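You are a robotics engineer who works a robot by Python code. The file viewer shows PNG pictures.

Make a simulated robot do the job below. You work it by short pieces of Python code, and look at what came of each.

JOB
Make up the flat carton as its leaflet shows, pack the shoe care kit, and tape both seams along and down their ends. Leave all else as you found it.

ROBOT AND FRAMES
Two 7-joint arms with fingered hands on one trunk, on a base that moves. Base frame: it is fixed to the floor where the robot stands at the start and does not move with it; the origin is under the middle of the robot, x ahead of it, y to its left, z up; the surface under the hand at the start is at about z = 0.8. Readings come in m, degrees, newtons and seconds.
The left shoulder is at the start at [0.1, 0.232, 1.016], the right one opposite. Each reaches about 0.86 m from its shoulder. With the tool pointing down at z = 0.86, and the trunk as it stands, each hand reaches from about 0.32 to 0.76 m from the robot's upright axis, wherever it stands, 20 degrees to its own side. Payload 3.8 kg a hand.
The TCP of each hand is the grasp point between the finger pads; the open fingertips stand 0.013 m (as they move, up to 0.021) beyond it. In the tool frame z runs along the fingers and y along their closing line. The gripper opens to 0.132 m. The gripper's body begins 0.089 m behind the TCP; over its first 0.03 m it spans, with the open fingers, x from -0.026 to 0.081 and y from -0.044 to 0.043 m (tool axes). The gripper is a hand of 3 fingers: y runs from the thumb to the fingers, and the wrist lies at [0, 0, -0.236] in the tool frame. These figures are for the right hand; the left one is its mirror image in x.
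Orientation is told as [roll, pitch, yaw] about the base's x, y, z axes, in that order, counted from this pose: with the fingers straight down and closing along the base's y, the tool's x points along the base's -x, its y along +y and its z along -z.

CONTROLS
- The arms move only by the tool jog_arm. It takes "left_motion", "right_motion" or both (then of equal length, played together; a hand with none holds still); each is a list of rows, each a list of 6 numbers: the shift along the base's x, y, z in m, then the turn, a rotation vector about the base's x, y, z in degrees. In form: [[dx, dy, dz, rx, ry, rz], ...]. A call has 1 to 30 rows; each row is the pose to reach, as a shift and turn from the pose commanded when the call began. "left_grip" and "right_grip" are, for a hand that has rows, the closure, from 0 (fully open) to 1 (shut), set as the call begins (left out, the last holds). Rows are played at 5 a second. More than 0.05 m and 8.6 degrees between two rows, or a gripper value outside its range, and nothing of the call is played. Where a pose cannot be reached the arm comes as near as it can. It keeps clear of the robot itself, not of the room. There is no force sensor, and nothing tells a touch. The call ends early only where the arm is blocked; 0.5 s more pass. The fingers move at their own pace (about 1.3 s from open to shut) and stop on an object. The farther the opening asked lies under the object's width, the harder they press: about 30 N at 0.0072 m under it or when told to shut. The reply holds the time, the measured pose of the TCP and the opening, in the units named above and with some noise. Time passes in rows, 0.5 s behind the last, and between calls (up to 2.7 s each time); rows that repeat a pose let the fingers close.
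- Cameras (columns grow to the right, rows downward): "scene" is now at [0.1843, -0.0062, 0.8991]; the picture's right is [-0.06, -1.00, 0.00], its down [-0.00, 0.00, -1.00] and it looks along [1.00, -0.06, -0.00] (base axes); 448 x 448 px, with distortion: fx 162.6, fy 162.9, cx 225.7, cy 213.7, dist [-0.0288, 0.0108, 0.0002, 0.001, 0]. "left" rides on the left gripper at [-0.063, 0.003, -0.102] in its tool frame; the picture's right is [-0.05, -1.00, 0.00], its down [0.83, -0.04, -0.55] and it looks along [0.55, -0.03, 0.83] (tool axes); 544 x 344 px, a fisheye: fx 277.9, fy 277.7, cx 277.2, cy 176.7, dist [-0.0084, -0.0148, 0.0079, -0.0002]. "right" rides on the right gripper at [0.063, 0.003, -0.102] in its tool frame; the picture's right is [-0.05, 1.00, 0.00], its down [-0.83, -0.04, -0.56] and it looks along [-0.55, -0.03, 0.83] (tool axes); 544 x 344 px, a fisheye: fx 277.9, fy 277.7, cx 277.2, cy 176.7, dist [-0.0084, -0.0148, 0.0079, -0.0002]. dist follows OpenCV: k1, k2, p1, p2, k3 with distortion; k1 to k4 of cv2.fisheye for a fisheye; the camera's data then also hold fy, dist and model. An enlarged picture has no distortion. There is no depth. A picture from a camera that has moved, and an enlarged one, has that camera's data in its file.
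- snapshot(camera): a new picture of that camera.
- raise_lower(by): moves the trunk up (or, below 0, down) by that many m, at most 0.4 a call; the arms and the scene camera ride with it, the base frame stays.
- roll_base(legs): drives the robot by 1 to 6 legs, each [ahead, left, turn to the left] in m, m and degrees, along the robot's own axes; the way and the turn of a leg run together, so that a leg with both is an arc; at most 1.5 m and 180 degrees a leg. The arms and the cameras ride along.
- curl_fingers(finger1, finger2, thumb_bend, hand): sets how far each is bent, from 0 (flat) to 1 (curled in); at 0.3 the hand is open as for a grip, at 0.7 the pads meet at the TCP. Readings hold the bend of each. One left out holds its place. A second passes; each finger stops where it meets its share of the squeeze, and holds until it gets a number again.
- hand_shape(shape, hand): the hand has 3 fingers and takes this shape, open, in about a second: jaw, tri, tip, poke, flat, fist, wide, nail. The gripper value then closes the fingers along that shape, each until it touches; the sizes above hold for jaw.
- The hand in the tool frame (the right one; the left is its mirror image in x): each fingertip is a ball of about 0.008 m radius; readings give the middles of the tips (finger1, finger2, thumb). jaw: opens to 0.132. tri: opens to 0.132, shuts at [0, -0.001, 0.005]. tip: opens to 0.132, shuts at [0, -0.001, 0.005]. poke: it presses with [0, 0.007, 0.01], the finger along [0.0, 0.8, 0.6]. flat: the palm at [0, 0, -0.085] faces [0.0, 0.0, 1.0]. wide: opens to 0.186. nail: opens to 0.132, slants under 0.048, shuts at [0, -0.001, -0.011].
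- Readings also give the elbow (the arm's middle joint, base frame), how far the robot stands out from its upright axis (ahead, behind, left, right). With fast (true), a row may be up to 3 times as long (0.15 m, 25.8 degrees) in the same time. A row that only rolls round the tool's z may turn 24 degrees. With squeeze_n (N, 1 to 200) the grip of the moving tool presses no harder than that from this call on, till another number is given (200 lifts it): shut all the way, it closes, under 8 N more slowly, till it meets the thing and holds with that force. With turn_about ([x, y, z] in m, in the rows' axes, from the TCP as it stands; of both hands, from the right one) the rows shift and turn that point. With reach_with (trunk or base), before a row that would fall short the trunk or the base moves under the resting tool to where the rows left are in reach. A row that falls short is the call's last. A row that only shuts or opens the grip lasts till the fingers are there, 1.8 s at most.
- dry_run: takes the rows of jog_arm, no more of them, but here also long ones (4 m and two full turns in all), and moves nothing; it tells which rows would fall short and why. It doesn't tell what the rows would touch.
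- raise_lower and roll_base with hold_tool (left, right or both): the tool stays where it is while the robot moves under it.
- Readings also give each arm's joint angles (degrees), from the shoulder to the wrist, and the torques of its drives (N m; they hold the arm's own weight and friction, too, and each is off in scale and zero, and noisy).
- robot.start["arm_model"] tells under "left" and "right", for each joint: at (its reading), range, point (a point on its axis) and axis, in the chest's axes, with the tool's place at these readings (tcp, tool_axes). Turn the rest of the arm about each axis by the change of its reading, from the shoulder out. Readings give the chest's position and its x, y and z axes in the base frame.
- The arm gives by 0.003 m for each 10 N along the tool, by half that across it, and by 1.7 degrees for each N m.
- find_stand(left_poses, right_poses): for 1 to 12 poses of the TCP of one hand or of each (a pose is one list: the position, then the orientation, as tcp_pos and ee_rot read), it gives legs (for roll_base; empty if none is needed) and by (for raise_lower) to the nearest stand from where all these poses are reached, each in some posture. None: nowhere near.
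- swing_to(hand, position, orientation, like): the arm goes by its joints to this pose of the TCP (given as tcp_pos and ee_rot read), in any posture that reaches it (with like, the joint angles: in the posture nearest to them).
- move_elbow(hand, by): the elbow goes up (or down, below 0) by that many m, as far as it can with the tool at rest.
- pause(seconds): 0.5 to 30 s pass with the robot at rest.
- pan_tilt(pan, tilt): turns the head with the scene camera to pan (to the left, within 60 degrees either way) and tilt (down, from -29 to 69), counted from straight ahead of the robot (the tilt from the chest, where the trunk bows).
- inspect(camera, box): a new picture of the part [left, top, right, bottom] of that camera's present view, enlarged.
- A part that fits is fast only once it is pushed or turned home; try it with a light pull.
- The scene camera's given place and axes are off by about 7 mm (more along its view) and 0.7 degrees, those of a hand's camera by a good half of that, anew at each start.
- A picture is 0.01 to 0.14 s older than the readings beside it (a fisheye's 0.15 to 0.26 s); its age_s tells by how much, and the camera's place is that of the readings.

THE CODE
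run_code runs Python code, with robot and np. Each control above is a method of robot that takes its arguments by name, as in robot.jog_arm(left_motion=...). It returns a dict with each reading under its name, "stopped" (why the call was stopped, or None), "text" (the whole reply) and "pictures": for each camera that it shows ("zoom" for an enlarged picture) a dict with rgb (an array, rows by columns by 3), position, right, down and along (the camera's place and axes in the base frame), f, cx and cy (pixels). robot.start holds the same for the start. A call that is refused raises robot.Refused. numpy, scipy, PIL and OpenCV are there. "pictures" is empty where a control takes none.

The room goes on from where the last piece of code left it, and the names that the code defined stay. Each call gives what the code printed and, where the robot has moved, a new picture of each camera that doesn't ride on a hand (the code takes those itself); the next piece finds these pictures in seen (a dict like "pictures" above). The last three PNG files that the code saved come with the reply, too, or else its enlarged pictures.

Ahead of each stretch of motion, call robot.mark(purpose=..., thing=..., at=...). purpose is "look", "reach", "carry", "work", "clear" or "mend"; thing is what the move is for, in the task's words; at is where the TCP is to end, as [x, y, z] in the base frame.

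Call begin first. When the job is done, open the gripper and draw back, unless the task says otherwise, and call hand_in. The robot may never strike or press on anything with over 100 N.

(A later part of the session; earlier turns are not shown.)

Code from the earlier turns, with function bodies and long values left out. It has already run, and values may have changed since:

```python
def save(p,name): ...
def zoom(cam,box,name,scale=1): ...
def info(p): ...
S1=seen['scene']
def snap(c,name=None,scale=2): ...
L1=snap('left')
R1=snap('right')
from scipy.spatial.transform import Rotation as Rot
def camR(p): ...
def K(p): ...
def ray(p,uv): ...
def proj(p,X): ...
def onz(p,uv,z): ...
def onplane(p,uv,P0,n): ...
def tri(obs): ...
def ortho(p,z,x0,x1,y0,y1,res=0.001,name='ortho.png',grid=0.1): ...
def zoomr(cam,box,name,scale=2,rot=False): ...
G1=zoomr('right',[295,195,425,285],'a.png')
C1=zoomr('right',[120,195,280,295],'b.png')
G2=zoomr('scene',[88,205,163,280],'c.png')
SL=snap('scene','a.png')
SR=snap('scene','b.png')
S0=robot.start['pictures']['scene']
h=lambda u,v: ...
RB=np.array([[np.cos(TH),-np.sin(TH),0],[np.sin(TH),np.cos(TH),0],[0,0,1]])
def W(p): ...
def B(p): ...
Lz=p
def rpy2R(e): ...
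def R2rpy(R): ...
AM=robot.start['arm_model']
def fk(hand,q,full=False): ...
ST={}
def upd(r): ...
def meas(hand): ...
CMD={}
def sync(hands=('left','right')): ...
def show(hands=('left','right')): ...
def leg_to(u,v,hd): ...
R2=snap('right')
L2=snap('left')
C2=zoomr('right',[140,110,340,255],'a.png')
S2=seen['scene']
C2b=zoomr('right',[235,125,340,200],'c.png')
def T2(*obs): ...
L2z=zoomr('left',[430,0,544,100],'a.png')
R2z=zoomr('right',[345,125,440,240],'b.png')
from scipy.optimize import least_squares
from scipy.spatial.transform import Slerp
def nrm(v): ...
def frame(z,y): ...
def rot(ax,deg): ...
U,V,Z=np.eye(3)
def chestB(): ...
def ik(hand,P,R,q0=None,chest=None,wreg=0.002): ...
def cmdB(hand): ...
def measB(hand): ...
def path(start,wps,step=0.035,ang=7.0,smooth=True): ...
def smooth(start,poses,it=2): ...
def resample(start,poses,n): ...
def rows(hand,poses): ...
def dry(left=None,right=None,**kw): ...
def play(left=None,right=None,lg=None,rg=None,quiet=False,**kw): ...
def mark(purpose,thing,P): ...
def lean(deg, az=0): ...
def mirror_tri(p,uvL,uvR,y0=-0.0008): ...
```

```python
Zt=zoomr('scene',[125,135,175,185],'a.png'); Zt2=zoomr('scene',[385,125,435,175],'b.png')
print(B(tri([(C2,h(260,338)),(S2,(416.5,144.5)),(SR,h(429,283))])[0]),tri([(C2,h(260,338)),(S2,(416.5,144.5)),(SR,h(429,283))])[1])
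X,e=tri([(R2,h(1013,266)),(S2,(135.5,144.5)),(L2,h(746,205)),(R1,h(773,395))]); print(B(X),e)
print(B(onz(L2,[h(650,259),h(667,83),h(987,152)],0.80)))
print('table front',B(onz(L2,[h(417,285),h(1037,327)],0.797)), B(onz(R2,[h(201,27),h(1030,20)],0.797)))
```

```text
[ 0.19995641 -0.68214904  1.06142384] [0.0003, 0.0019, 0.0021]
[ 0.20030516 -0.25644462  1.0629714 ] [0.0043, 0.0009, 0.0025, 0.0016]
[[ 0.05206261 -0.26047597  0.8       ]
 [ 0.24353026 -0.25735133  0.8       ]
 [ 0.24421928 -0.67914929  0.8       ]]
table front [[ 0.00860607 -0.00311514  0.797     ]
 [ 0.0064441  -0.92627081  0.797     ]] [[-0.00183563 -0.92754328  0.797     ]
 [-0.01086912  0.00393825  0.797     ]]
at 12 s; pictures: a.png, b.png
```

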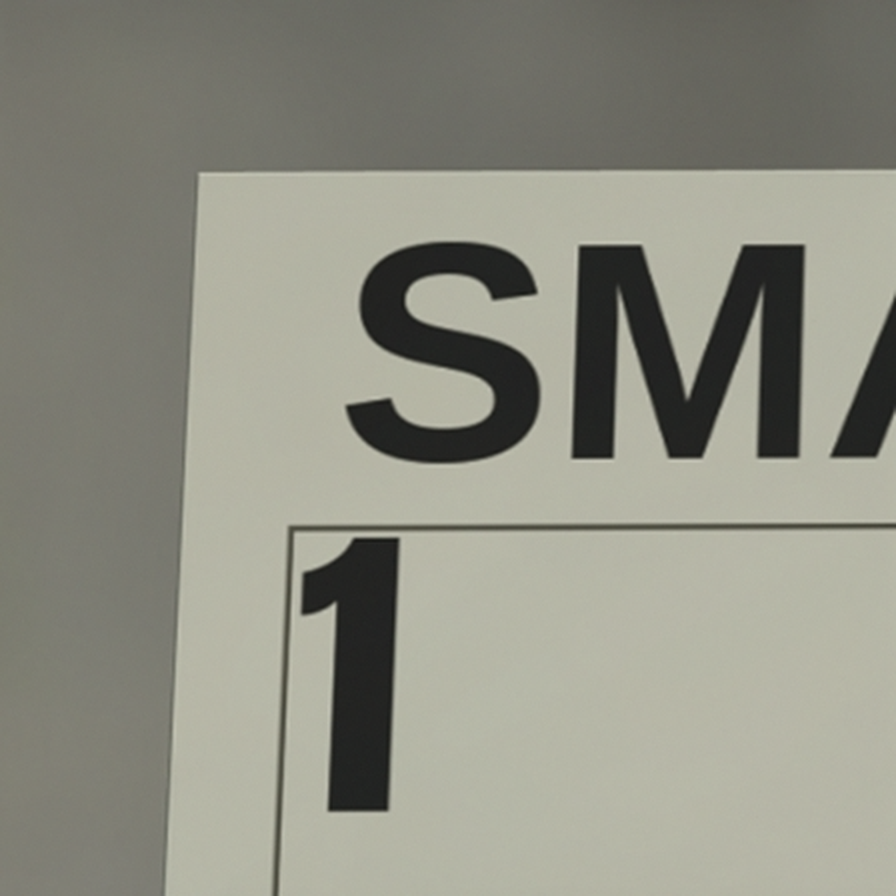

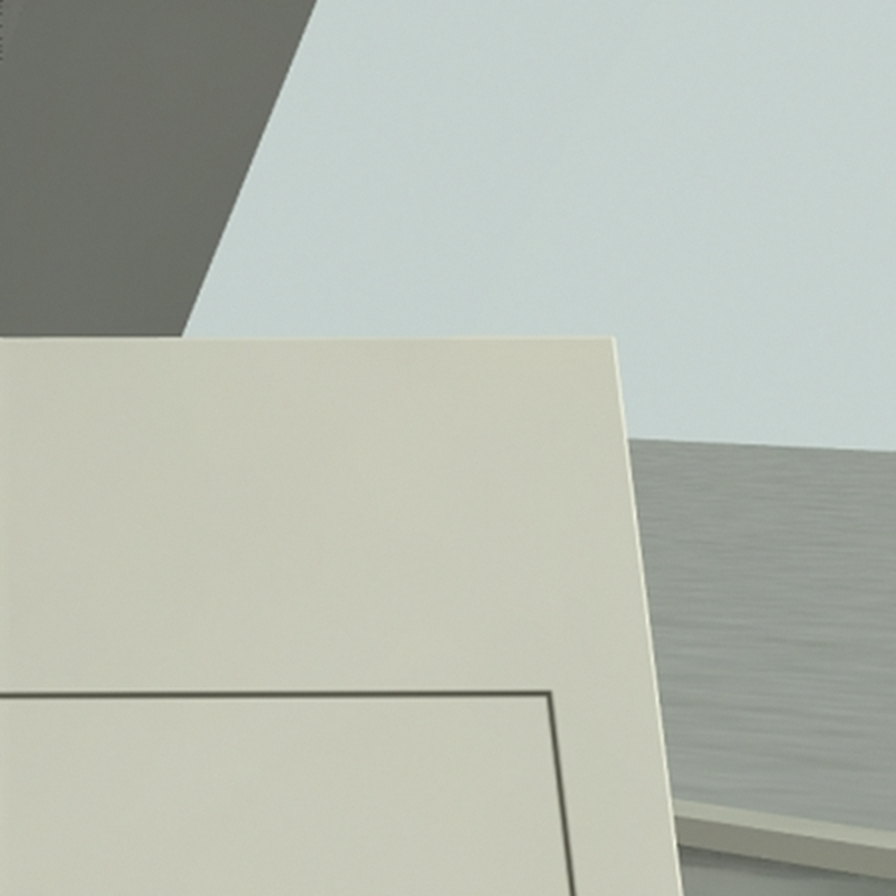

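```python
Rl=frame(lean(45,-20),V)
Rr=frame(lean(-12),-U)
pl=smooth(cmdB('left'),path(cmdB('left'),[([0.15,-0.12,1.0],Rl)]))
pr=smooth(cmdB('right'),path(cmdB('right'),[([0.135,-0.469,1.115],Rr)]))
n=max(len(pl),len(pr)); pl=resample(cmdB('left'),pl,n); pr=resample(cmdB('right'),pr,n)
r=dry(pl,pr)
if 'every row is in reach' in r['text']:
    mark('reach','leaflet that stands in the way',[0.195,-0.469,1.115])
    play(pl,pr,lg=0.3,rg=0.4)
    r=upd(robot.roll_base(legs=[leg_to(-0.21,-0.39,0)])); sync(); show(); print(r['stands out'])
    R3=snap('right'); L3=snap('left')
```

```text
every row is in reach
left fingertips at the last pose, as now bent (base frame): [[0.508, 0.162, 0.991], [0.49, 0.16, 0.975], [0.493, 0.014, 1.01]]
right fingertips at the last pose, as now bent (base frame): [[0.45, -0.28, 1.125], [0.447, -0.256, 1.125], [0.593, -0.25, 1.095]]
t 15.1 stopped: None | base uv [-0.269 -0.388] hd -0.7 chest [-0.284 -0.388  1.181]
  left P [ 0.1493 -0.1171  1.0007] z [ 0.66 -0.24 -0.71] y [ 0.16  0.97 -0.18] w 0.0909 bend [0.42, 0.42, 0.43] q [72.2, 104.4, -76.6, 143.5, -133.2, 39.1, -11.9] elb [-0.18  0.16  1.27] ('err', array([-0.0007,  0.0029,  0.0007]))
  right P [ 0.1334 -0.466   1.1171] z [-0.21  0.   -0.98] y [-0.98  0.    0.21] w 0.0789 bend [0.46, 0.46, 0.47] q [106.0, 47.0, -68.7, 91.1, 117.0, -103.5, -109.0] elb [ 0.05 -0.73  1.29] ('err', array([-0.0016,  0.003 ,  0.0021]))
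t 18.1 stopped: stopped in leg 1: the robot was blocked (the scanner: something stands in the base's way); the commanded pose is now the measured one | base uv [-0.24 -0.39] hd -0.2 chest [-0.259 -0.388  1.182]
  left P [ 0.1743 -0.1157  0.9999] z [ 0.66 -0.24 -0.71] y [ 0.16  0.97 -0.18] w 0.0909 bend [0.42, 0.42, 0.43] q [72.3, 104.2, -76.6, 143.3, -133.0, 39.3, -12.0] elb [-0.16  0.16  1.27] ('err', array([0., 0., 0.]))
  right P [ 0.1598 -0.4635  1.1168] z [-0.21  0.   -0.98] y [-0.98 -0.    0.21] w 0.0789 bend [0.46, 0.46, 0.47] q [106.0, 47.0, -68.7, 91.2, 117.0, -103.4, -108.8] elb [ 0.08 -0.73  1.29] ('err', array([0., 0., 0.]))
[0.504, 0.28, 0.623, 0.403]
at 18 s; pictures: scene, right.png, left.png
```

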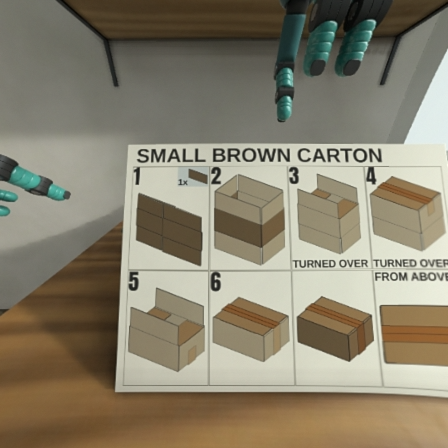

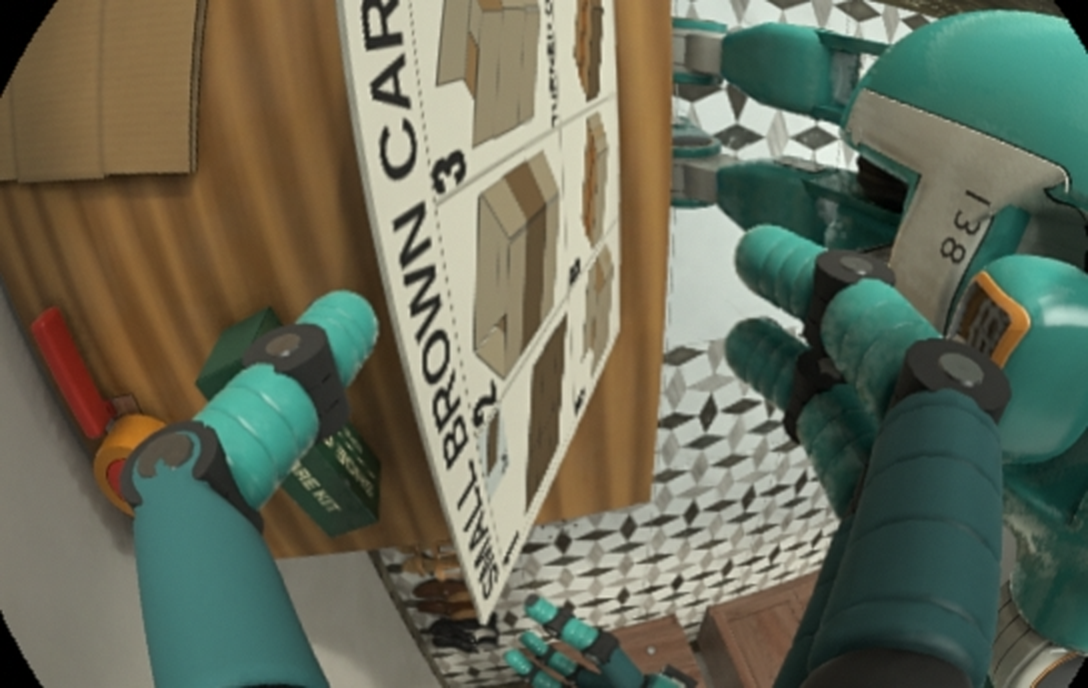

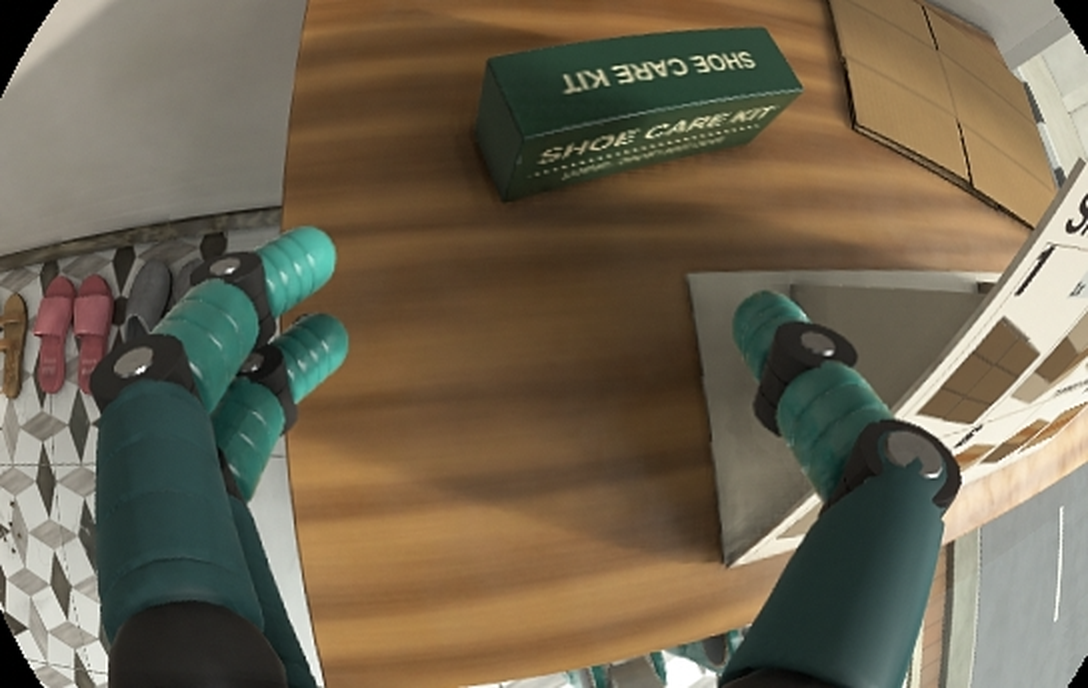

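```python
Rg=frame(lean(-24),-U)
Pg=np.array([0.1865,-0.469,1.035])
pr=path(cmdB('right'),[([0.205,-0.469,1.085],frame(lean(-20),-U),0.025),(Pg,Rg,0.02)])
r=dry(None,pr)
if 'every row is in reach' in r['text']:
    mark('reach','leaflet that stands in the way',Pg)
    play(None,pr)
    R4=snap('right')
```

```text
every row is in reach
right fingertips at the last pose, as now bent (base frame): [[0.53, -0.273, 1.048], [0.527, -0.249, 1.047], [0.617, -0.25, 1.01]]
t 19.8 stopped: None | base uv [-0.24 -0.39] hd -0.2 chest [-0.259 -0.388  1.182]
  right P [ 0.188  -0.4701  1.0347] z [-0.4  -0.01 -0.92] y [-0.92  0.    0.4 ] w 0.0789 bend [0.46, 0.46, 0.47] q [99.9, 40.2, -76.6, 76.0, 118.6, -103.5, -120.9] elb [ 0.09 -0.7   1.25] ('err', array([ 0.0015, -0.0011, -0.0003]))
at 20 s; pictures: scene, right.png
```

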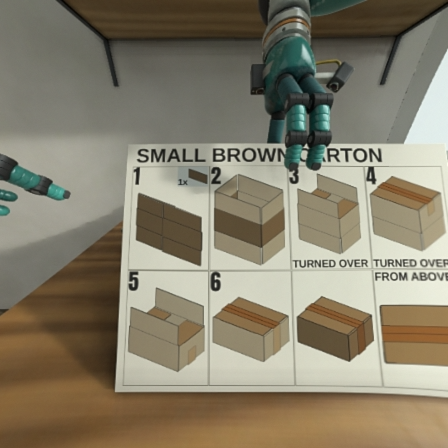

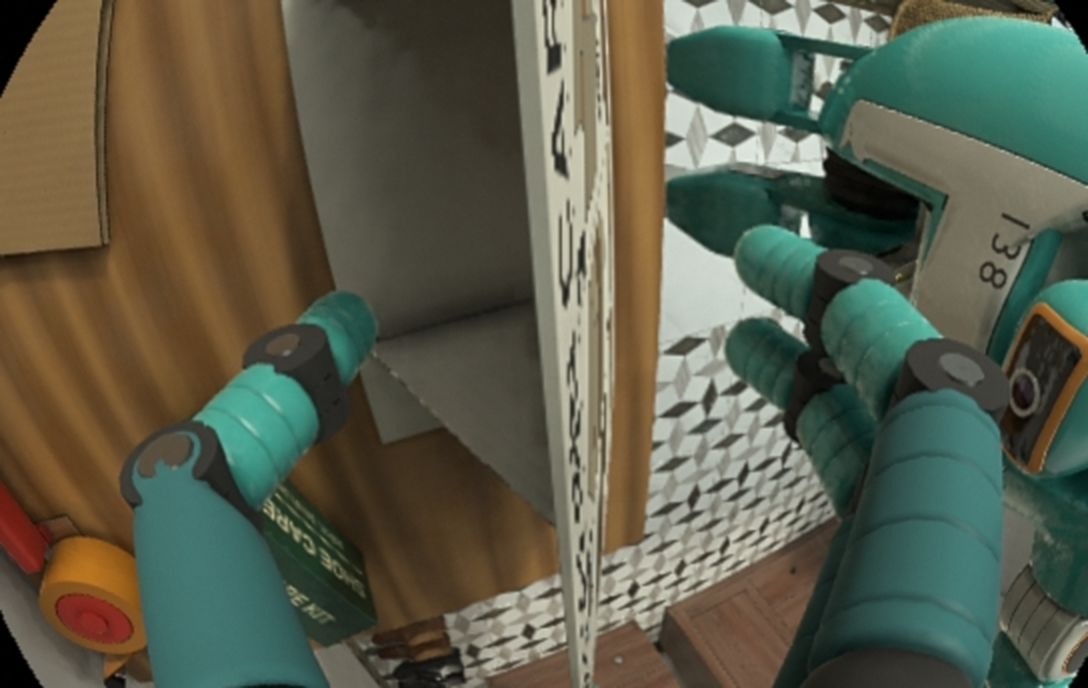

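```python
mark('carry','leaflet that stands in the way',Pg+[0,0,0.012])
play(None,[(Pg,Rg)],rg=1.0); print(ST['right_joint torques'],ST['right_fingertips'])
R5=snap('right','a.png')
play(None,path(cmdB('right'),[(Pg+[0,0,0.012],Rg,0.006)])); print(ST['right_joint torques'])
R6=snap('right')
```

```text
t 23.3 stopped: None | base uv [-0.24 -0.39] hd -0.2 chest [-0.259 -0.388  1.182]
  right P [ 0.1881 -0.47    1.0342] z [-0.4  -0.01 -0.91] y [-0.91  0.    0.4 ] w 0.0035 bend [0.7, 0.7, 0.73] q [99.9, 40.2, -76.6, 76.0, 118.6, -103.5, -120.9] elb [ 0.09 -0.7   1.25] ('err', array([ 0.0016, -0.001 , -0.0008]))
[23.2, 5.07, 5.65, -1.16, 0.22, -0.36, -0.1] [[0.0122, 0.0087, 0.0042], [-0.0113, 0.0092, 0.0045], [-0.0006, -0.005, 0.0018]]
t 24.2 stopped: None | base uv [-0.24 -0.39] hd -0.2 chest [-0.259 -0.388  1.182]
  right P [ 0.1856 -0.4711  1.0469] z [-0.4  -0.01 -0.91] y [-0.91  0.    0.4 ] w 0.0032 bend [0.7, 0.7, 0.73] q [100.7, 40.4, -75.9, 76.0, 119.2, -104.6, -120.4] elb [ 0.1  -0.7   1.25] ('err', array([-0.0009, -0.0021, -0.0001]))
[24.21, 5.77, 5.75, -0.44, 0.33, -0.33, -0.03]
at 24 s; pictures: scene, a.png, right.png
```

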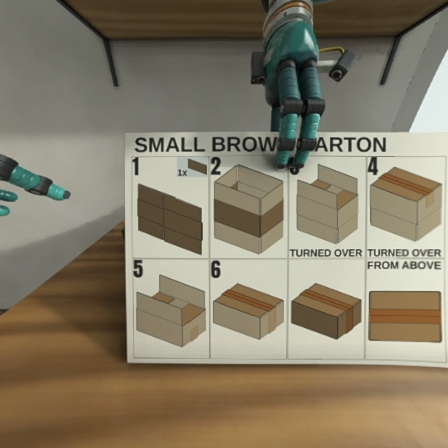

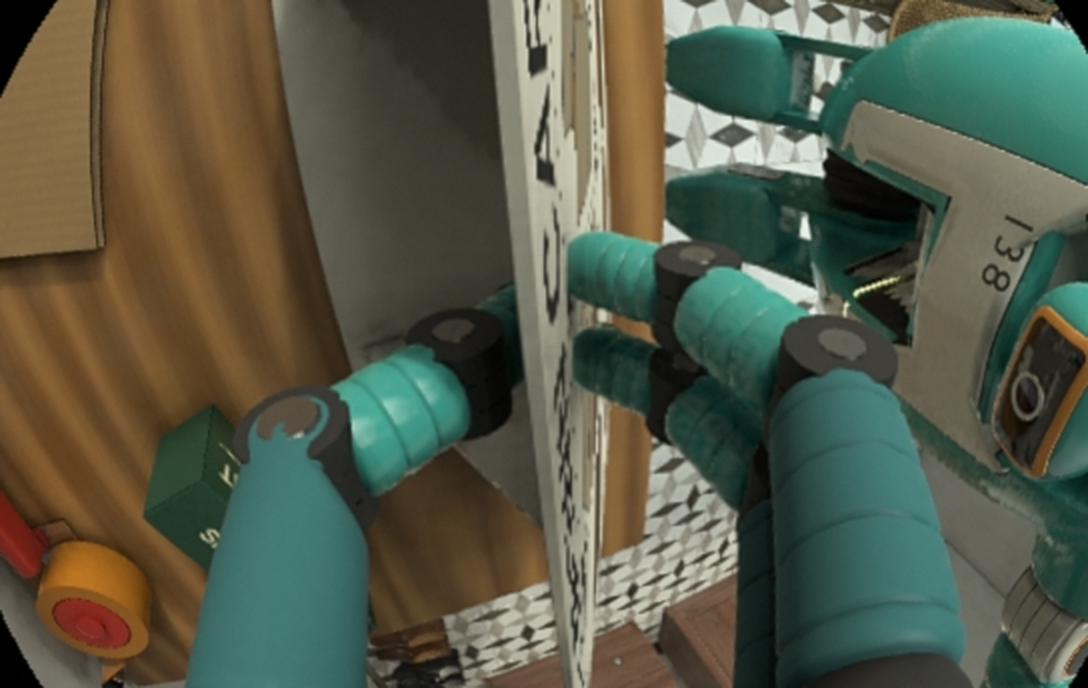

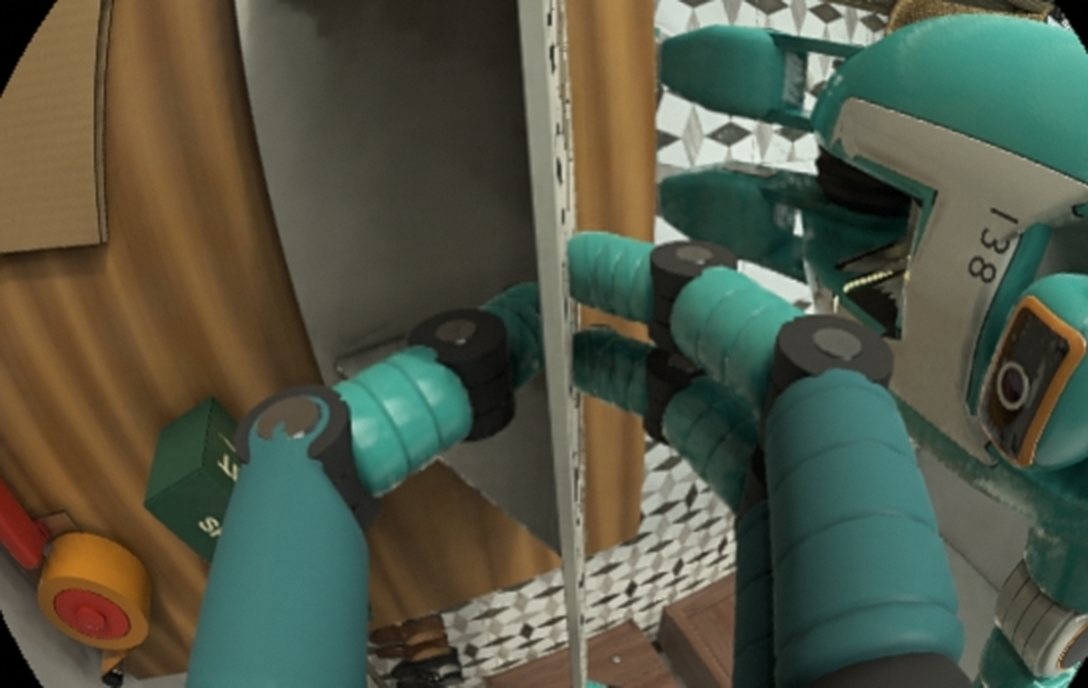

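```python
def Rleaf(turn,l): return rot(Z,-turn)@frame(lean(-l),-U)
def check(hand,poses,every=1,q=None,chest=None):
    q=q if q is not None else ST[hand+'_joint angles']
    for i,(P,R) in enumerate(poses):
        s=ik(hand,P,R,q,chest); q=s['q']
        if i%every==0 or i==len(poses)-1 or s['ep']>0.002: print(i,np.round(P,3),s)
    return q
pr=smooth(cmdB('right'),path(cmdB('right'),[([0.19,-0.475,1.085],Rleaf(0,20),0.015),([0.225,-0.64,1.095],Rleaf(40,15),0.025),([0.23,-0.73,1.095],Rleaf(90,10),0.025)],ang=6))
check('right',pr,3)
r=dry(None,pr)
```

```text
0 [ 0.188 -0.471  1.06 ] {'q': array([ 102.,   41.,  -75.,   77.,  119., -105., -120.]), 'ep': 0.0, 'er': 0.0, 'elb': array([ 0.09, -0.7 ,  1.26]), 'wr': array([ 0.28, -0.47,  1.28])}
3 [ 0.195 -0.5    1.086] {'q': array([ 103.,   47.,  -74.,   80.,  119., -105., -116.]), 'ep': 0.0, 'er': 0.0, 'elb': array([ 0.08, -0.73,  1.27]), 'wr': array([ 0.27, -0.51,  1.31])}
6 [ 0.21  -0.569  1.091] {'q': array([ 101.,   59.,  -74.,   83.,  119., -102., -108.]), 'ep': 0.0, 'er': 0.0, 'elb': array([ 0.05, -0.79,  1.28]), 'wr': array([ 0.27, -0.59,  1.32])}
9 [ 0.223 -0.635  1.094] {'q': array([ 100.,   68.,  -75.,   83.,  118., -100., -100.]), 'ep': 0.0, 'er': 0.0, 'elb': array([ 0.02, -0.83,  1.28]), 'wr': array([ 0.27, -0.67,  1.32])}
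12 [ 0.227 -0.67   1.095] {'q': array([ 99.,  73., -75.,  85., 118., -97., -88.]), 'ep': 0.0, 'er': 0.0, 'elb': array([-0.  , -0.85,  1.28]), 'wr': array([ 0.26, -0.71,  1.32])}
15 [ 0.228 -0.7    1.095] {'q': array([ 99.,  78., -77.,  87., 116., -94., -75.]), 'ep': 0.0, 'er': 0.0, 'elb': array([-0.02, -0.87,  1.29]), 'wr': array([ 0.24, -0.75,  1.33])}
18 [ 0.23  -0.73   1.095] {'q': array([ 99.,  83., -78.,  88., 115., -91., -62.]), 'ep': 0.0, 'er': 0.0, 'elb': array([-0.04, -0.88,  1.29]), 'wr': array([ 0.23, -0.77,  1.33])}
every row is in reach
right fingertips at the last pose, as now bent (base frame): [[0.638, -0.5, 1.092], [0.661, -0.497, 1.092], [0.651, -0.513, 1.091]]
at 24 s; pictures: scene
```

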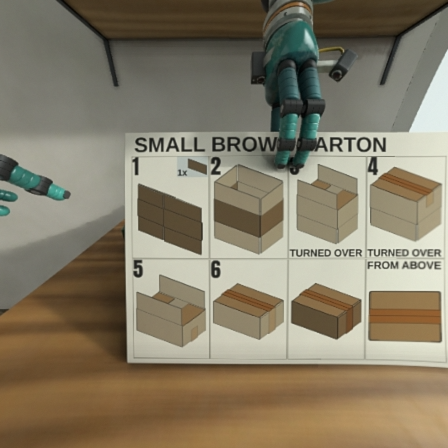

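```python
pr=smooth(cmdB('right'),path(cmdB('right'),[([0.19,-0.475,1.085],Rleaf(0,20),0.015),([0.215,-0.63,1.095],Rleaf(40,14),0.025),([0.19,-0.70,1.095],Rleaf(90,5),0.025)],ang=6))
mark('carry','leaflet that stands in the way',pr[-1][0])
play(None,pr); print(ST['stands out'])
R7=snap('right');L7=snap('left')
```

```text
t 28.4 stopped: None | base uv [-0.24 -0.39] hd -0.2 chest [-0.258 -0.39   1.181]
  right P [ 0.1895 -0.7033  1.0935] z [-0.    0.09 -1.  ] y [-0.    1.    0.09] w 0.0025 bend [0.7, 0.7, 0.73] q [102.4, 85.2, -79.3, 102.0, 112.4, -90.9, -50.6] elb [-0.06 -0.89  1.3 ] ('err', array([-0.0005, -0.0033, -0.0015]))
[0.484, 0.28, 0.623, 0.574]
at 28 s; pictures: scene, right.png, left.png
```

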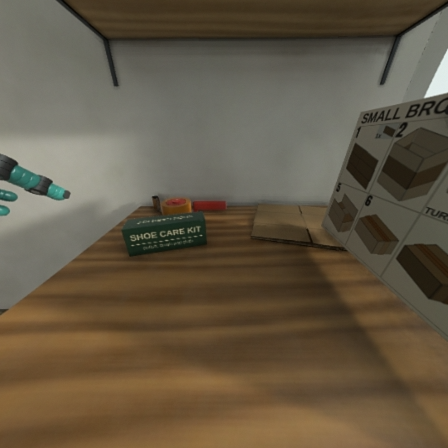

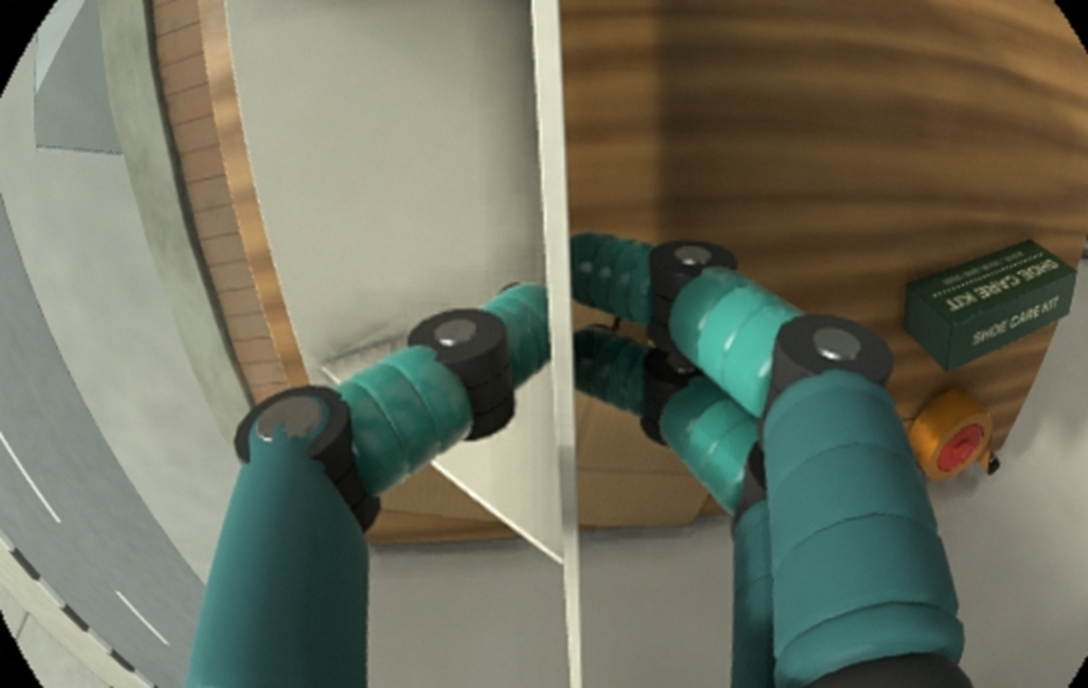

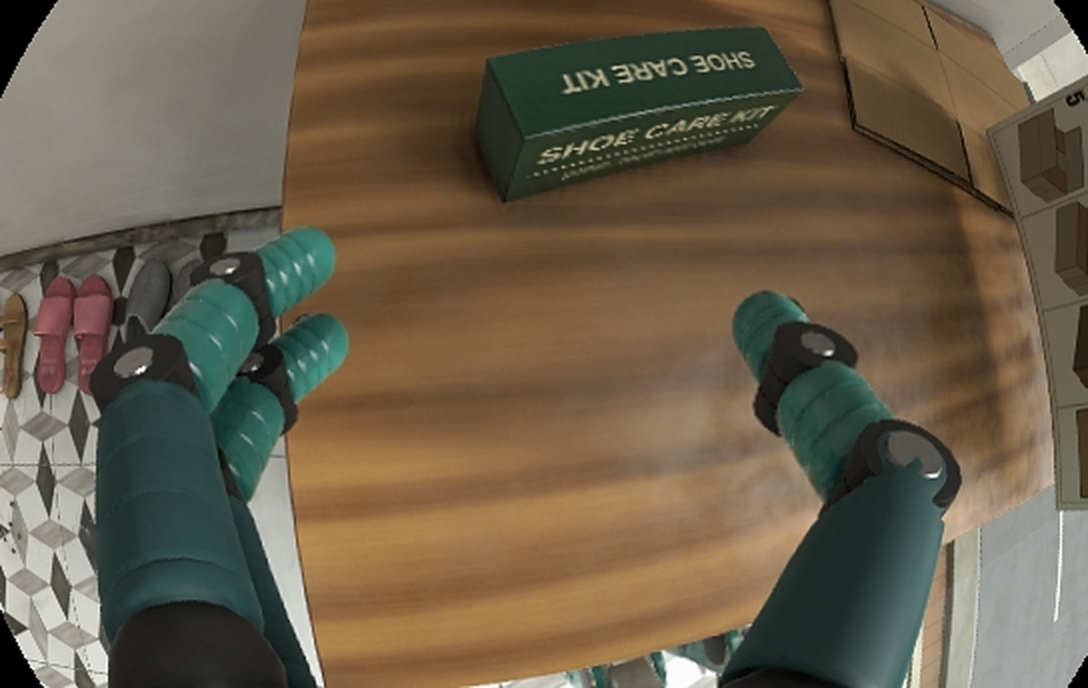

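```python
S7=seen['scene']
Z7=zoomr('scene',[245,195,345,255],'a.png')
Z7k=zoomr('scene',[118,185,233,260],'b.png')
Z7l=zoomr('left',[225,0,415,110],'c.png')
print(ST['right_joint torques'])
```

```text
[17.43, 2.45, 5.94, -2.13, -0.01, -0.01, -0.08]
at 28 s; pictures: a.png, b.png, c.png
```

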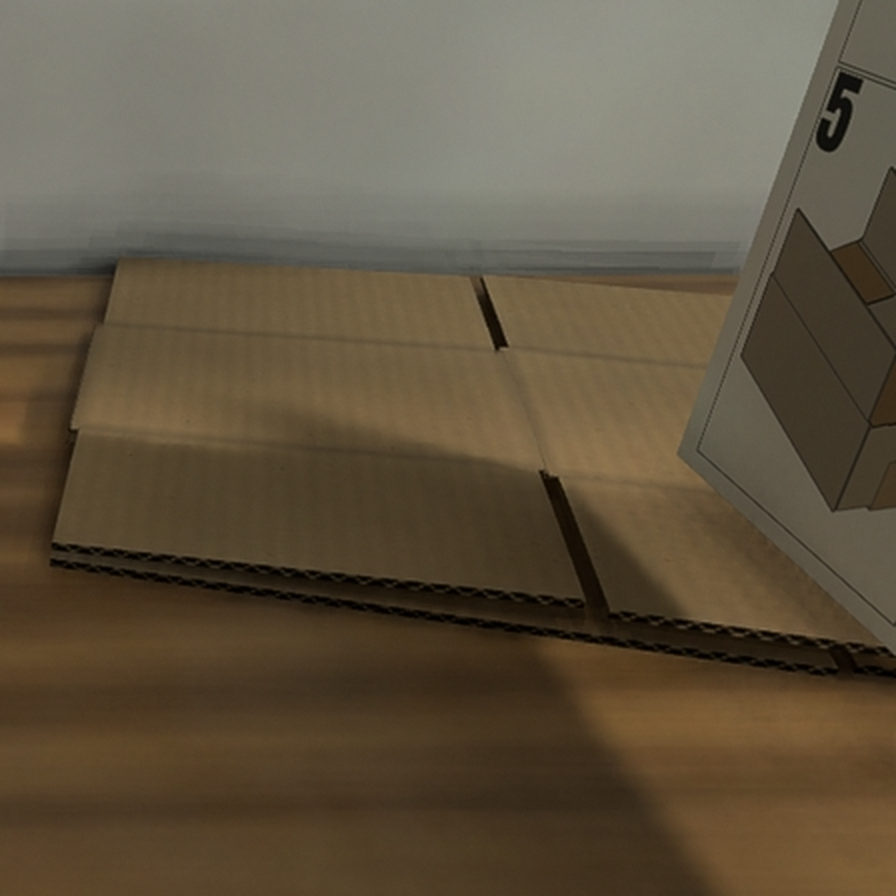

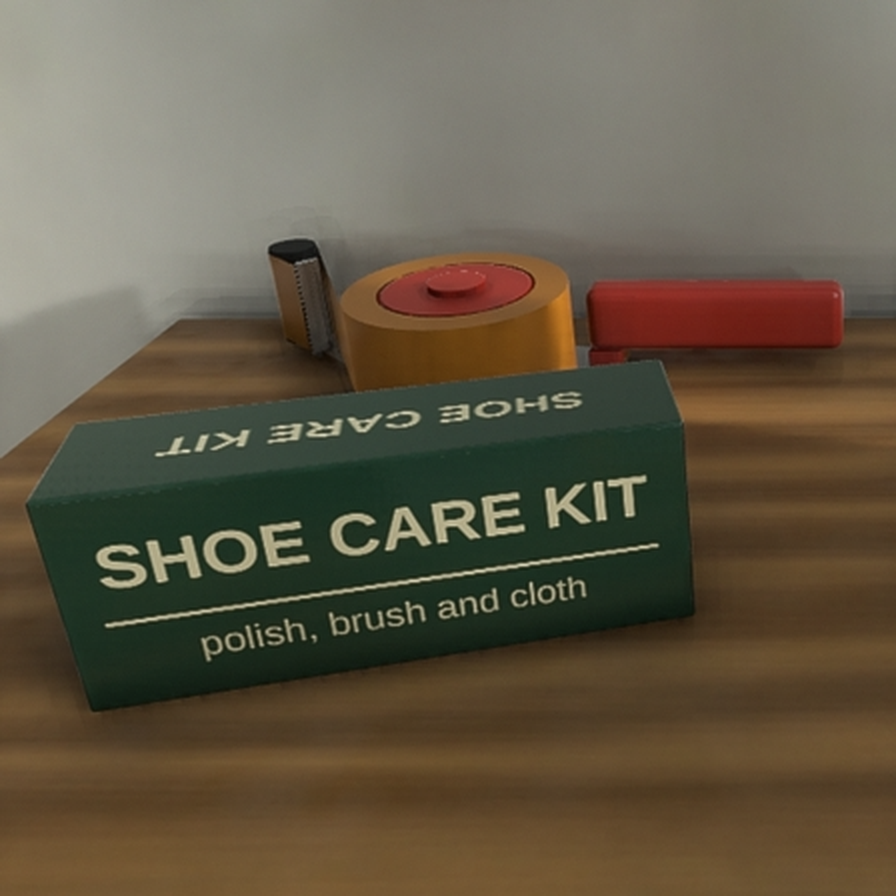

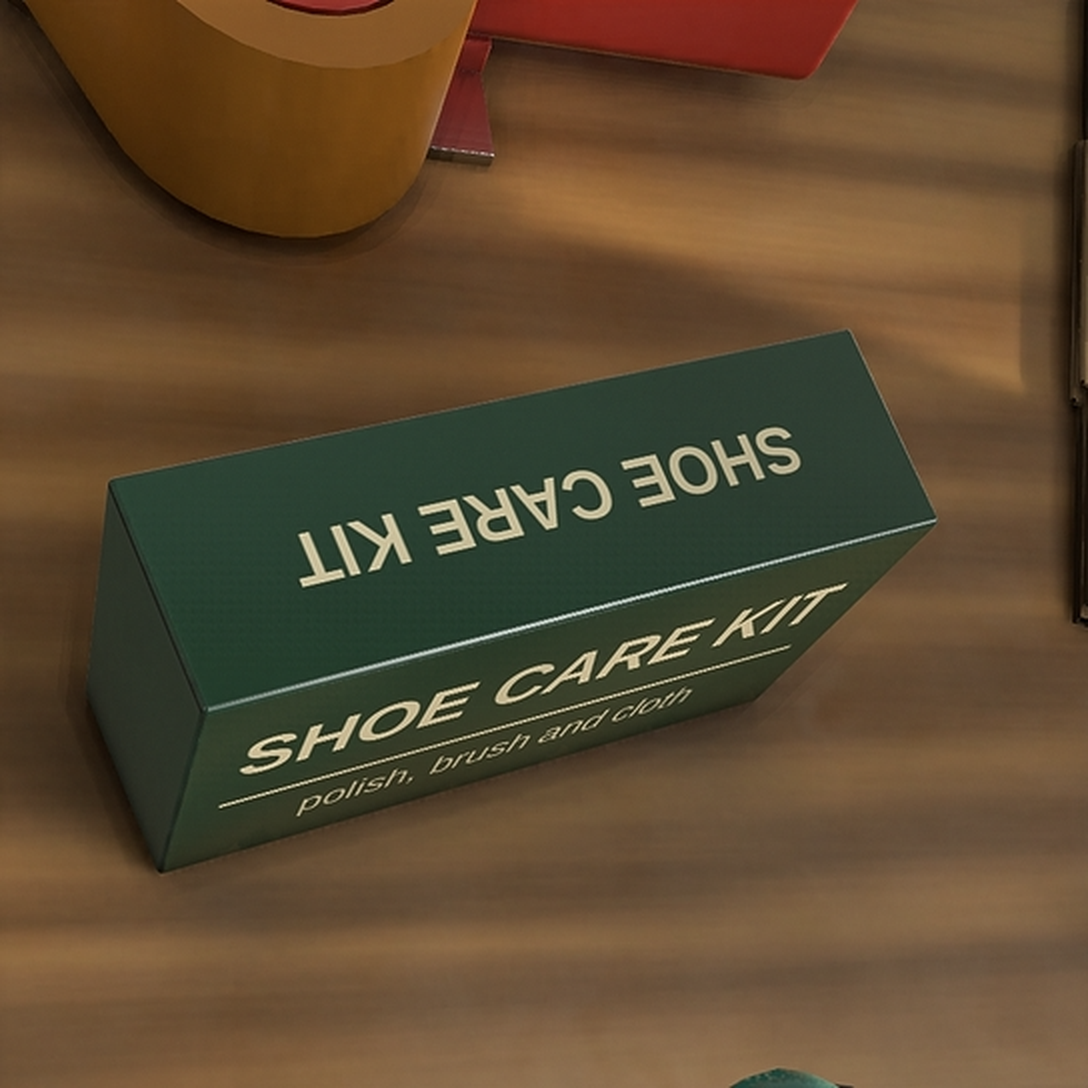

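```python
CAL={c:np.zeros(6) for c in('scene','left','right')}
def cal(p,c,x=None):
    x=CAL[c] if x is None else x
    if p.get('cal'): p=p['raw']
    q=dict(p); R=camR(p); q['position']=np.array(p['position'])+x[:3]@R
    R2_=Rot.from_rotvec(x[3:]).as_matrix()@R; q['right'],q['down'],q['along']=R2_; q['cal']=c; q['raw']=p
    return q
camof={id(p):c for c,ps in dict(scene=[G2,Z7,Z7k,S0,S1,S2,SL,SR,Zt,Zt2],right=[G1,C1,C2,R2z,R1,R2,C2b],left=[Z7l,L2z,L1,L2,Lz]).items() for p in ps}
OBS=dict(
 TNL=[(Z7k,(28,501)),(Z7l,(206,710)),(G2,(178,682))],
 TFL=[(Z7k,(77,423)),(Z7l,(109,480)),(G1,(904,112)),(G2,(118,594))],
 TFR=[(Z7k,(660,360)),(Z7l,(849,330)),(G1,(254,334)),(R2z,(584,506)),(L2z,(127,657))],
 TNR=[(Z7k,(683,422)),(Z7l,(937,520)),(R2z,(567,320)),(L2z,(121,778))],
 BNL=[(Z7k,(93,711)),(Z7l,(161,873))],
 BNR=[(Z7k,(694,614)),(Z7l,(754,700)),(R2z,(447,169))],
 hub=[(G1,(611,546)),(G2,(474,344)),(Z7k,(456,281))],
 plate=[(G1,(369,430)),(R2z,(548,712)),(Z7l,(494,160)),(L2z,(66,351))],
 roller=[(G1,(894,612)),(G2,(99,354)),(Z7k,(292,245))],
 blade=[(G1,(872,573)),(G2,(135,374)),(Z7k,(295,263))],
 cfl=[(C1,(984,631)),(C2,(885,836)),(Z7,(119,259))],
 cncl=[(C1,(1010,372)),(C2,(988,564)),(Z7,(69,429)),(L2z,(376,563))],
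 cfcl=[(C1,(999,523)),(C2,(931,726)),(Z7,(95,324)),(L2z,(541,267))],
 cnl=[(C2,(1036,409)),(Z7,(52,542)),(L2z,(273,741))],
 cns=[(C2,(665,350)),(Z7,(583,600)),(L2z,(470,831))],
 cfcm=[(C1,(655,517)),(C2,(599,686)),(Z7,(501,349)),(L2z,(788,414))],
 cnr=[(C2,(79,236)),(L2z,(697,950))],
 tFR=[(R1,(117,207)),(SR,(573,414)),(R2,(201,27)),(L2,(1037,327))],
 tFL=[(R1,(902,38)),(SL,(491,676)),(L1,(597,241)),(L2,(417,285))],
 lTL=[(R1,(773,395)),(SR,(44,291)),(L1,(1010,117)),(R2,(1013,266)),(L2,(746,205)),(Zt,(198,172)),(G1,(682,184))],
 lTR=[(C2,(260,333)),(Zt2,(614,338)),(SR,(429,283))],
)
def BA(OBS):
    names=list(OBS); X0=np.array([tri([(cal(p,camof[id(p)]),h(*uv)) for p,uv in OBS[n]])[0] for n in names])
    cs=['scene','left','right']
    def f(x):
        r=[];cc={}
        for i,n in enumerate(names):
            X=x[18+3*i:21+3*i]
            for p,uv in OBS[n]:
                c=camof[id(p)]
                if id(p) not in cc: cc[id(p)]=(cal(p,c,x[6*cs.index(c):6*cs.index(c)+6]))
                q=cc[id(p)]; d=ray(q,h(*uv))[0]; v=X-q['position']; r+=list((v-d*(v@d))/0.0015)
        for i,c in enumerate(cs):
            s=1 if c=='scene' else 0.55
            r+=list(x[6*i:6*i+3]/(0.005*s))+list(x[6*i+3:6*i+6]/np.radians(0.5*s))
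        return np.array(r)
    s=least_squares(f,np.r_[np.concatenate([CAL[c] for c in cs]),X0.ravel()],loss='soft_l1')
    for i,c in enumerate(cs): CAL[c]=s.x[6*i:6*i+6]; print(c,(CAL[c][:3]*1000).round(1),np.degrees(CAL[c][3:]).round(2))
    out={}
    for n in names:
        X,e=tri([(cal(p,camof[id(p)]),h(*uv)) for p,uv in OBS[n]]); out[n]=B(X); print(n,B(X).round(4),e)
    return out
PT=BA(OBS)
```

```text
scene [0.3 1.2 0.4] [-0.29  0.11 -0.14]
left [ 3.4 -0.2  1.4] [0.42 0.13 0.15]
right [0.4 0.3 6.1] [-0.05  0.34 -0.03]
TNL [ 0.2924 -0.1438  0.8769] [0.0003, 0.0005, 0.0005]
TFL [ 0.3456 -0.129   0.8763] [0.0004, 0.0009, 0.0003, 0.0004]
TFR [ 0.3978 -0.3211  0.8764] [0.0001, 0.0005, 0.0002, 0.0003, 0.0004]
TNR [ 0.3458 -0.3355  0.8762] [0.0001, 0.0002, 0.0004, 0.0002]
BNL [ 0.2918 -0.1436  0.798 ] [0.0001, 0.0001]
BNR [ 0.3452 -0.3355  0.7975] [0.0003, 0.0004, 0.0004]
hub [ 0.5438 -0.2008  0.8548] [0.0005, 0.0005, 0.0005]
plate [ 0.5288 -0.2755  0.7993] [0.0005, 0.0004, 0.0003, 0.001]
roller [ 0.6002 -0.097   0.8546] [0.0003, 0.0004, 0.0002]
blade [ 0.578  -0.1072  0.8528] [0.0007, 0.0005, 0.0004]
cfl [ 0.643  -0.5353  0.8041] [0.0009, 0.0005, 0.0006]
cncl [ 0.4609 -0.4834  0.8046] [0.001, 0.0004, 0.0014, 0.0009]
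cfcl [ 0.563  -0.5103  0.8037] [0.0002, 0.0002, 0.0008, 0.0007]
cnl [ 0.3794 -0.4639  0.8023] [0.0008, 0.0012, 0.0016]
cns [ 0.3367 -0.6233  0.8091] [0.0005, 0.0006, 0.0004]
cfcm [ 0.5224 -0.6761  0.8086] [0.0006, 0.0005, 0.0002, 0.0003]
cnr [ 0.2713 -0.8546  0.8081] [0.0004, 0.0004]
tFR [ 0.001  -0.9289  0.7948] [0.0009, 0.0007, 0.001, 0.0012]
tFL [-2.000e-04 -2.600e-03  7.914e-01] [0.002, 0.0025, 0.0016, 0.0009]
lTL [ 0.1999 -0.2605  1.0627] [0.0015, 0.0004, 0.0019, 0.001, 0.0014, 0.0023, 0.0004]
lTR [ 0.1984 -0.6814  1.0625] [0.0011, 0.0002, 0.0011]
at 28 s; pictures: none, as the robot has not moved
```

```python
TZ=0.797
LOG=[]
_upd=upd
def upd(r):
    _upd(r)
    if 'left_joint angles' in r: LOG.append({k:v for k,v in r.items() if k not in('pictures','text')})
    return r
def tips(hand,P=None,R=None):
    if P is None: P,R=measB(hand)
    return P+np.array(ST[hand+'_fingertips'])@R.T
def snapc(c,name=None,scale=2): return cal(snap(c,name,scale),c)
def zc(c,box,name,scale=2): return cal(zoomr(c,box,name,scale),c)
az=-15; fa=np.array([np.cos(np.radians(az)),np.sin(np.radians(az)),0])
Rd=rot(fa,5.5)@frame(lean(45,az),np.cross(Z,fa))
tp=np.array([[-0.0122,0.041,0.0125],[0.0122,0.041,0.0125],[0,-0.041,0.0125]])
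print(tp@Rd.T)
Pd=np.array([0.398,-0.528,0.803+0.008-(tp@Rd.T)[1:,2].mean()]); print(Pd)
pl=smooth(cmdB('left'),path(cmdB('left'),[([0.28,-0.36,0.96],Rd),([0.385,-0.515,0.875],Rd),(Pd+[0,0,0.012],Rd,0.02)]),1)
check('left',pl,4)
r=dry(pl)
if 'every row is in reach' in r['text']:
    mark('reach','flat carton',Pd)
    play(pl,lg=0.5); print(tips('left').round(4),ST['left_joint torques'])
    L8=snapc('left'); Z8=zc('scene',[225,170,345,270],'a.png')
```

```text
[[ 0.0274384   0.03491986  0.00371852]
 [ 0.01120089  0.04098269 -0.01345545]
 [-0.00180581 -0.04089    -0.01272782]]
[ 0.398      -0.528       0.82409164]
0 [ 0.188 -0.146  0.995] {'q': array([  74.,   96.,  -76.,  143., -136.,   47.,   -9.]), 'ep': 0.0, 'er': 0.0, 'elb': array([-0.12,  0.15,  1.25]), 'wr': array([ 0.03, -0.09,  1.16])}
4 [ 0.24  -0.268  0.975] {'q': array([  82.,   64.,  -78.,  132., -142.,   71.,   -5.]), 'ep': 0.0, 'er': 0.0, 'elb': array([0.03, 0.06, 1.2 ]), 'wr': array([ 0.08, -0.23,  1.14])}
8 [ 0.298 -0.386  0.946] {'q': array([  87.,   38.,  -82.,  108., -143.,   75.,   -8.]), 'ep': 0.0, 'er': 0.0, 'elb': array([ 0.1 , -0.07,  1.17]), 'wr': array([ 0.13, -0.36,  1.11])}
12 [ 0.368 -0.489  0.889] {'q': array([  87.,   15.,  -83.,   72., -144.,   63.,  -16.]), 'ep': 0.0, 'er': 0.0, 'elb': array([ 0.1 , -0.19,  1.13]), 'wr': array([ 0.2 , -0.46,  1.06])}
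16 [ 0.398 -0.528  0.836] {'q': array([  85.,   -0.,  -84.,   43., -143.,   51.,  -23.]), 'ep': 0.0, 'er': 0.0, 'elb': array([ 0.07, -0.27,  1.09]), 'wr': array([ 0.23, -0.5 ,  1.  ])}
every row is in reach
left fingertips at the last pose, as now bent (base frame): [[0.809, -0.234, 0.846], [0.793, -0.23, 0.829], [0.785, -0.34, 0.828]]
t 32.3 stopped: None | base uv [-0.24 -0.39] hd -0.2 chest [-0.258 -0.39   1.181]
  left P [ 0.397  -0.5261  0.8369] z [ 0.7  -0.12 -0.7 ] y [0.26 0.96 0.1 ] w 0.0659 bend [0.5, 0.5, 0.5] q [84.7, -0.4, -83.6, 43.6, -143.6, 51.7, -23.1] elb [ 0.07 -0.26  1.1 ] ('err', array([-0.001 ,  0.0019,  0.0008]))
[[ 0.4191 -0.4905  0.8457]
 [ 0.4038 -0.4841  0.8286]
 [ 0.3889 -0.5666  0.8298]] [24.3, 4.74, 4.22, -0.12, -0.77, -0.11, -0.06]
at 32 s; pictures: scene, left.png, a.png
```

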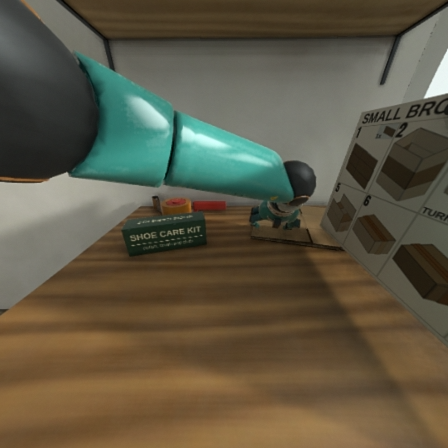

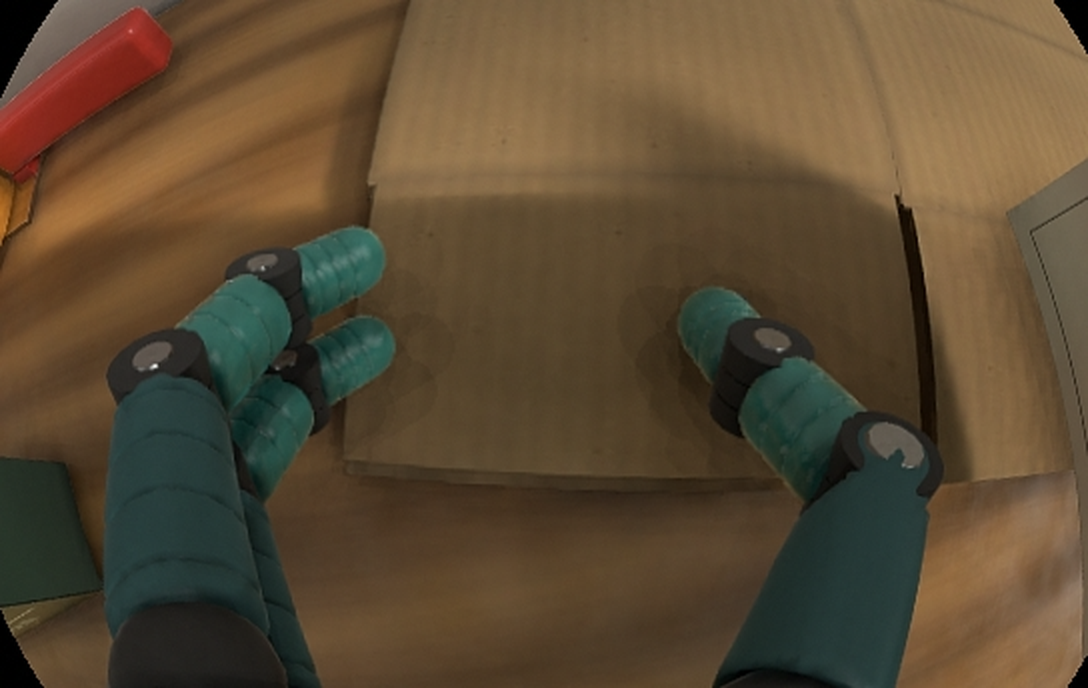

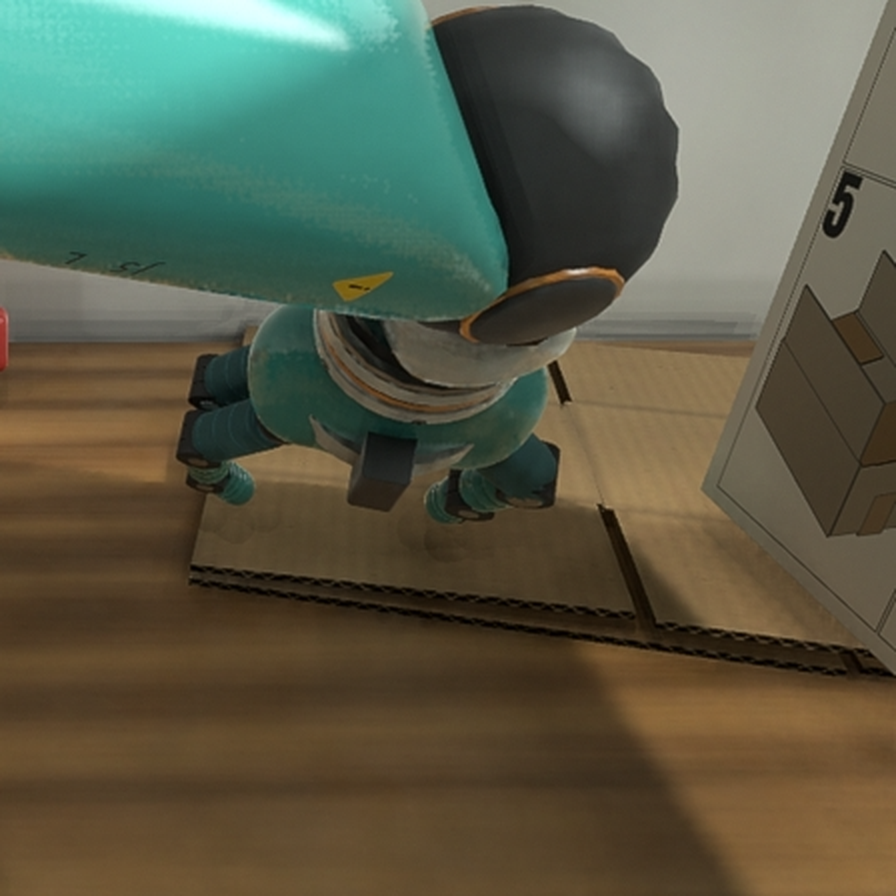

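```python
print(ST['left_fingertips'])
P,R=cmdB('left')
Pd=P+[0,-0.008,-0.0205]
mark('reach','flat carton',Pd)
play(path(cmdB('left'),[(Pd,R,0.007)])); print(tips('left').round(4),ST['left_joint torques'])
L9=snapc('left'); Z9=zc('scene',[235,195,325,255],'a.png')
```

```text
[[-0.0119, 0.0408, 0.0051], [0.0119, 0.0413, 0.0057], [0.0003, -0.0417, 0.004]]
t 33.5 stopped: None | base uv [-0.24 -0.39] hd -0.2 chest [-0.261 -0.387  1.182]
  left P [ 0.3958 -0.5375  0.8265] z [ 0.7  -0.14 -0.7 ] y [0.26 0.96 0.08] w 0.0615 bend [0.5, 0.5, 0.52] q [83.6, -4.2, -83.6, 36.7, -143.6, 47.2, -24.1] elb [ 0.06 -0.28  1.08] ('err', array([-0.0022, -0.0015,  0.0109]))
[[ 0.418  -0.5018  0.8345]
 [ 0.4025 -0.4943  0.8176]
 [ 0.3876 -0.5725  0.8215]] [4.33, 1.64, -0.27, -0.87, 1.92, 1.09, -0.44]
at 33 s; pictures: scene, left.png, a.png
```

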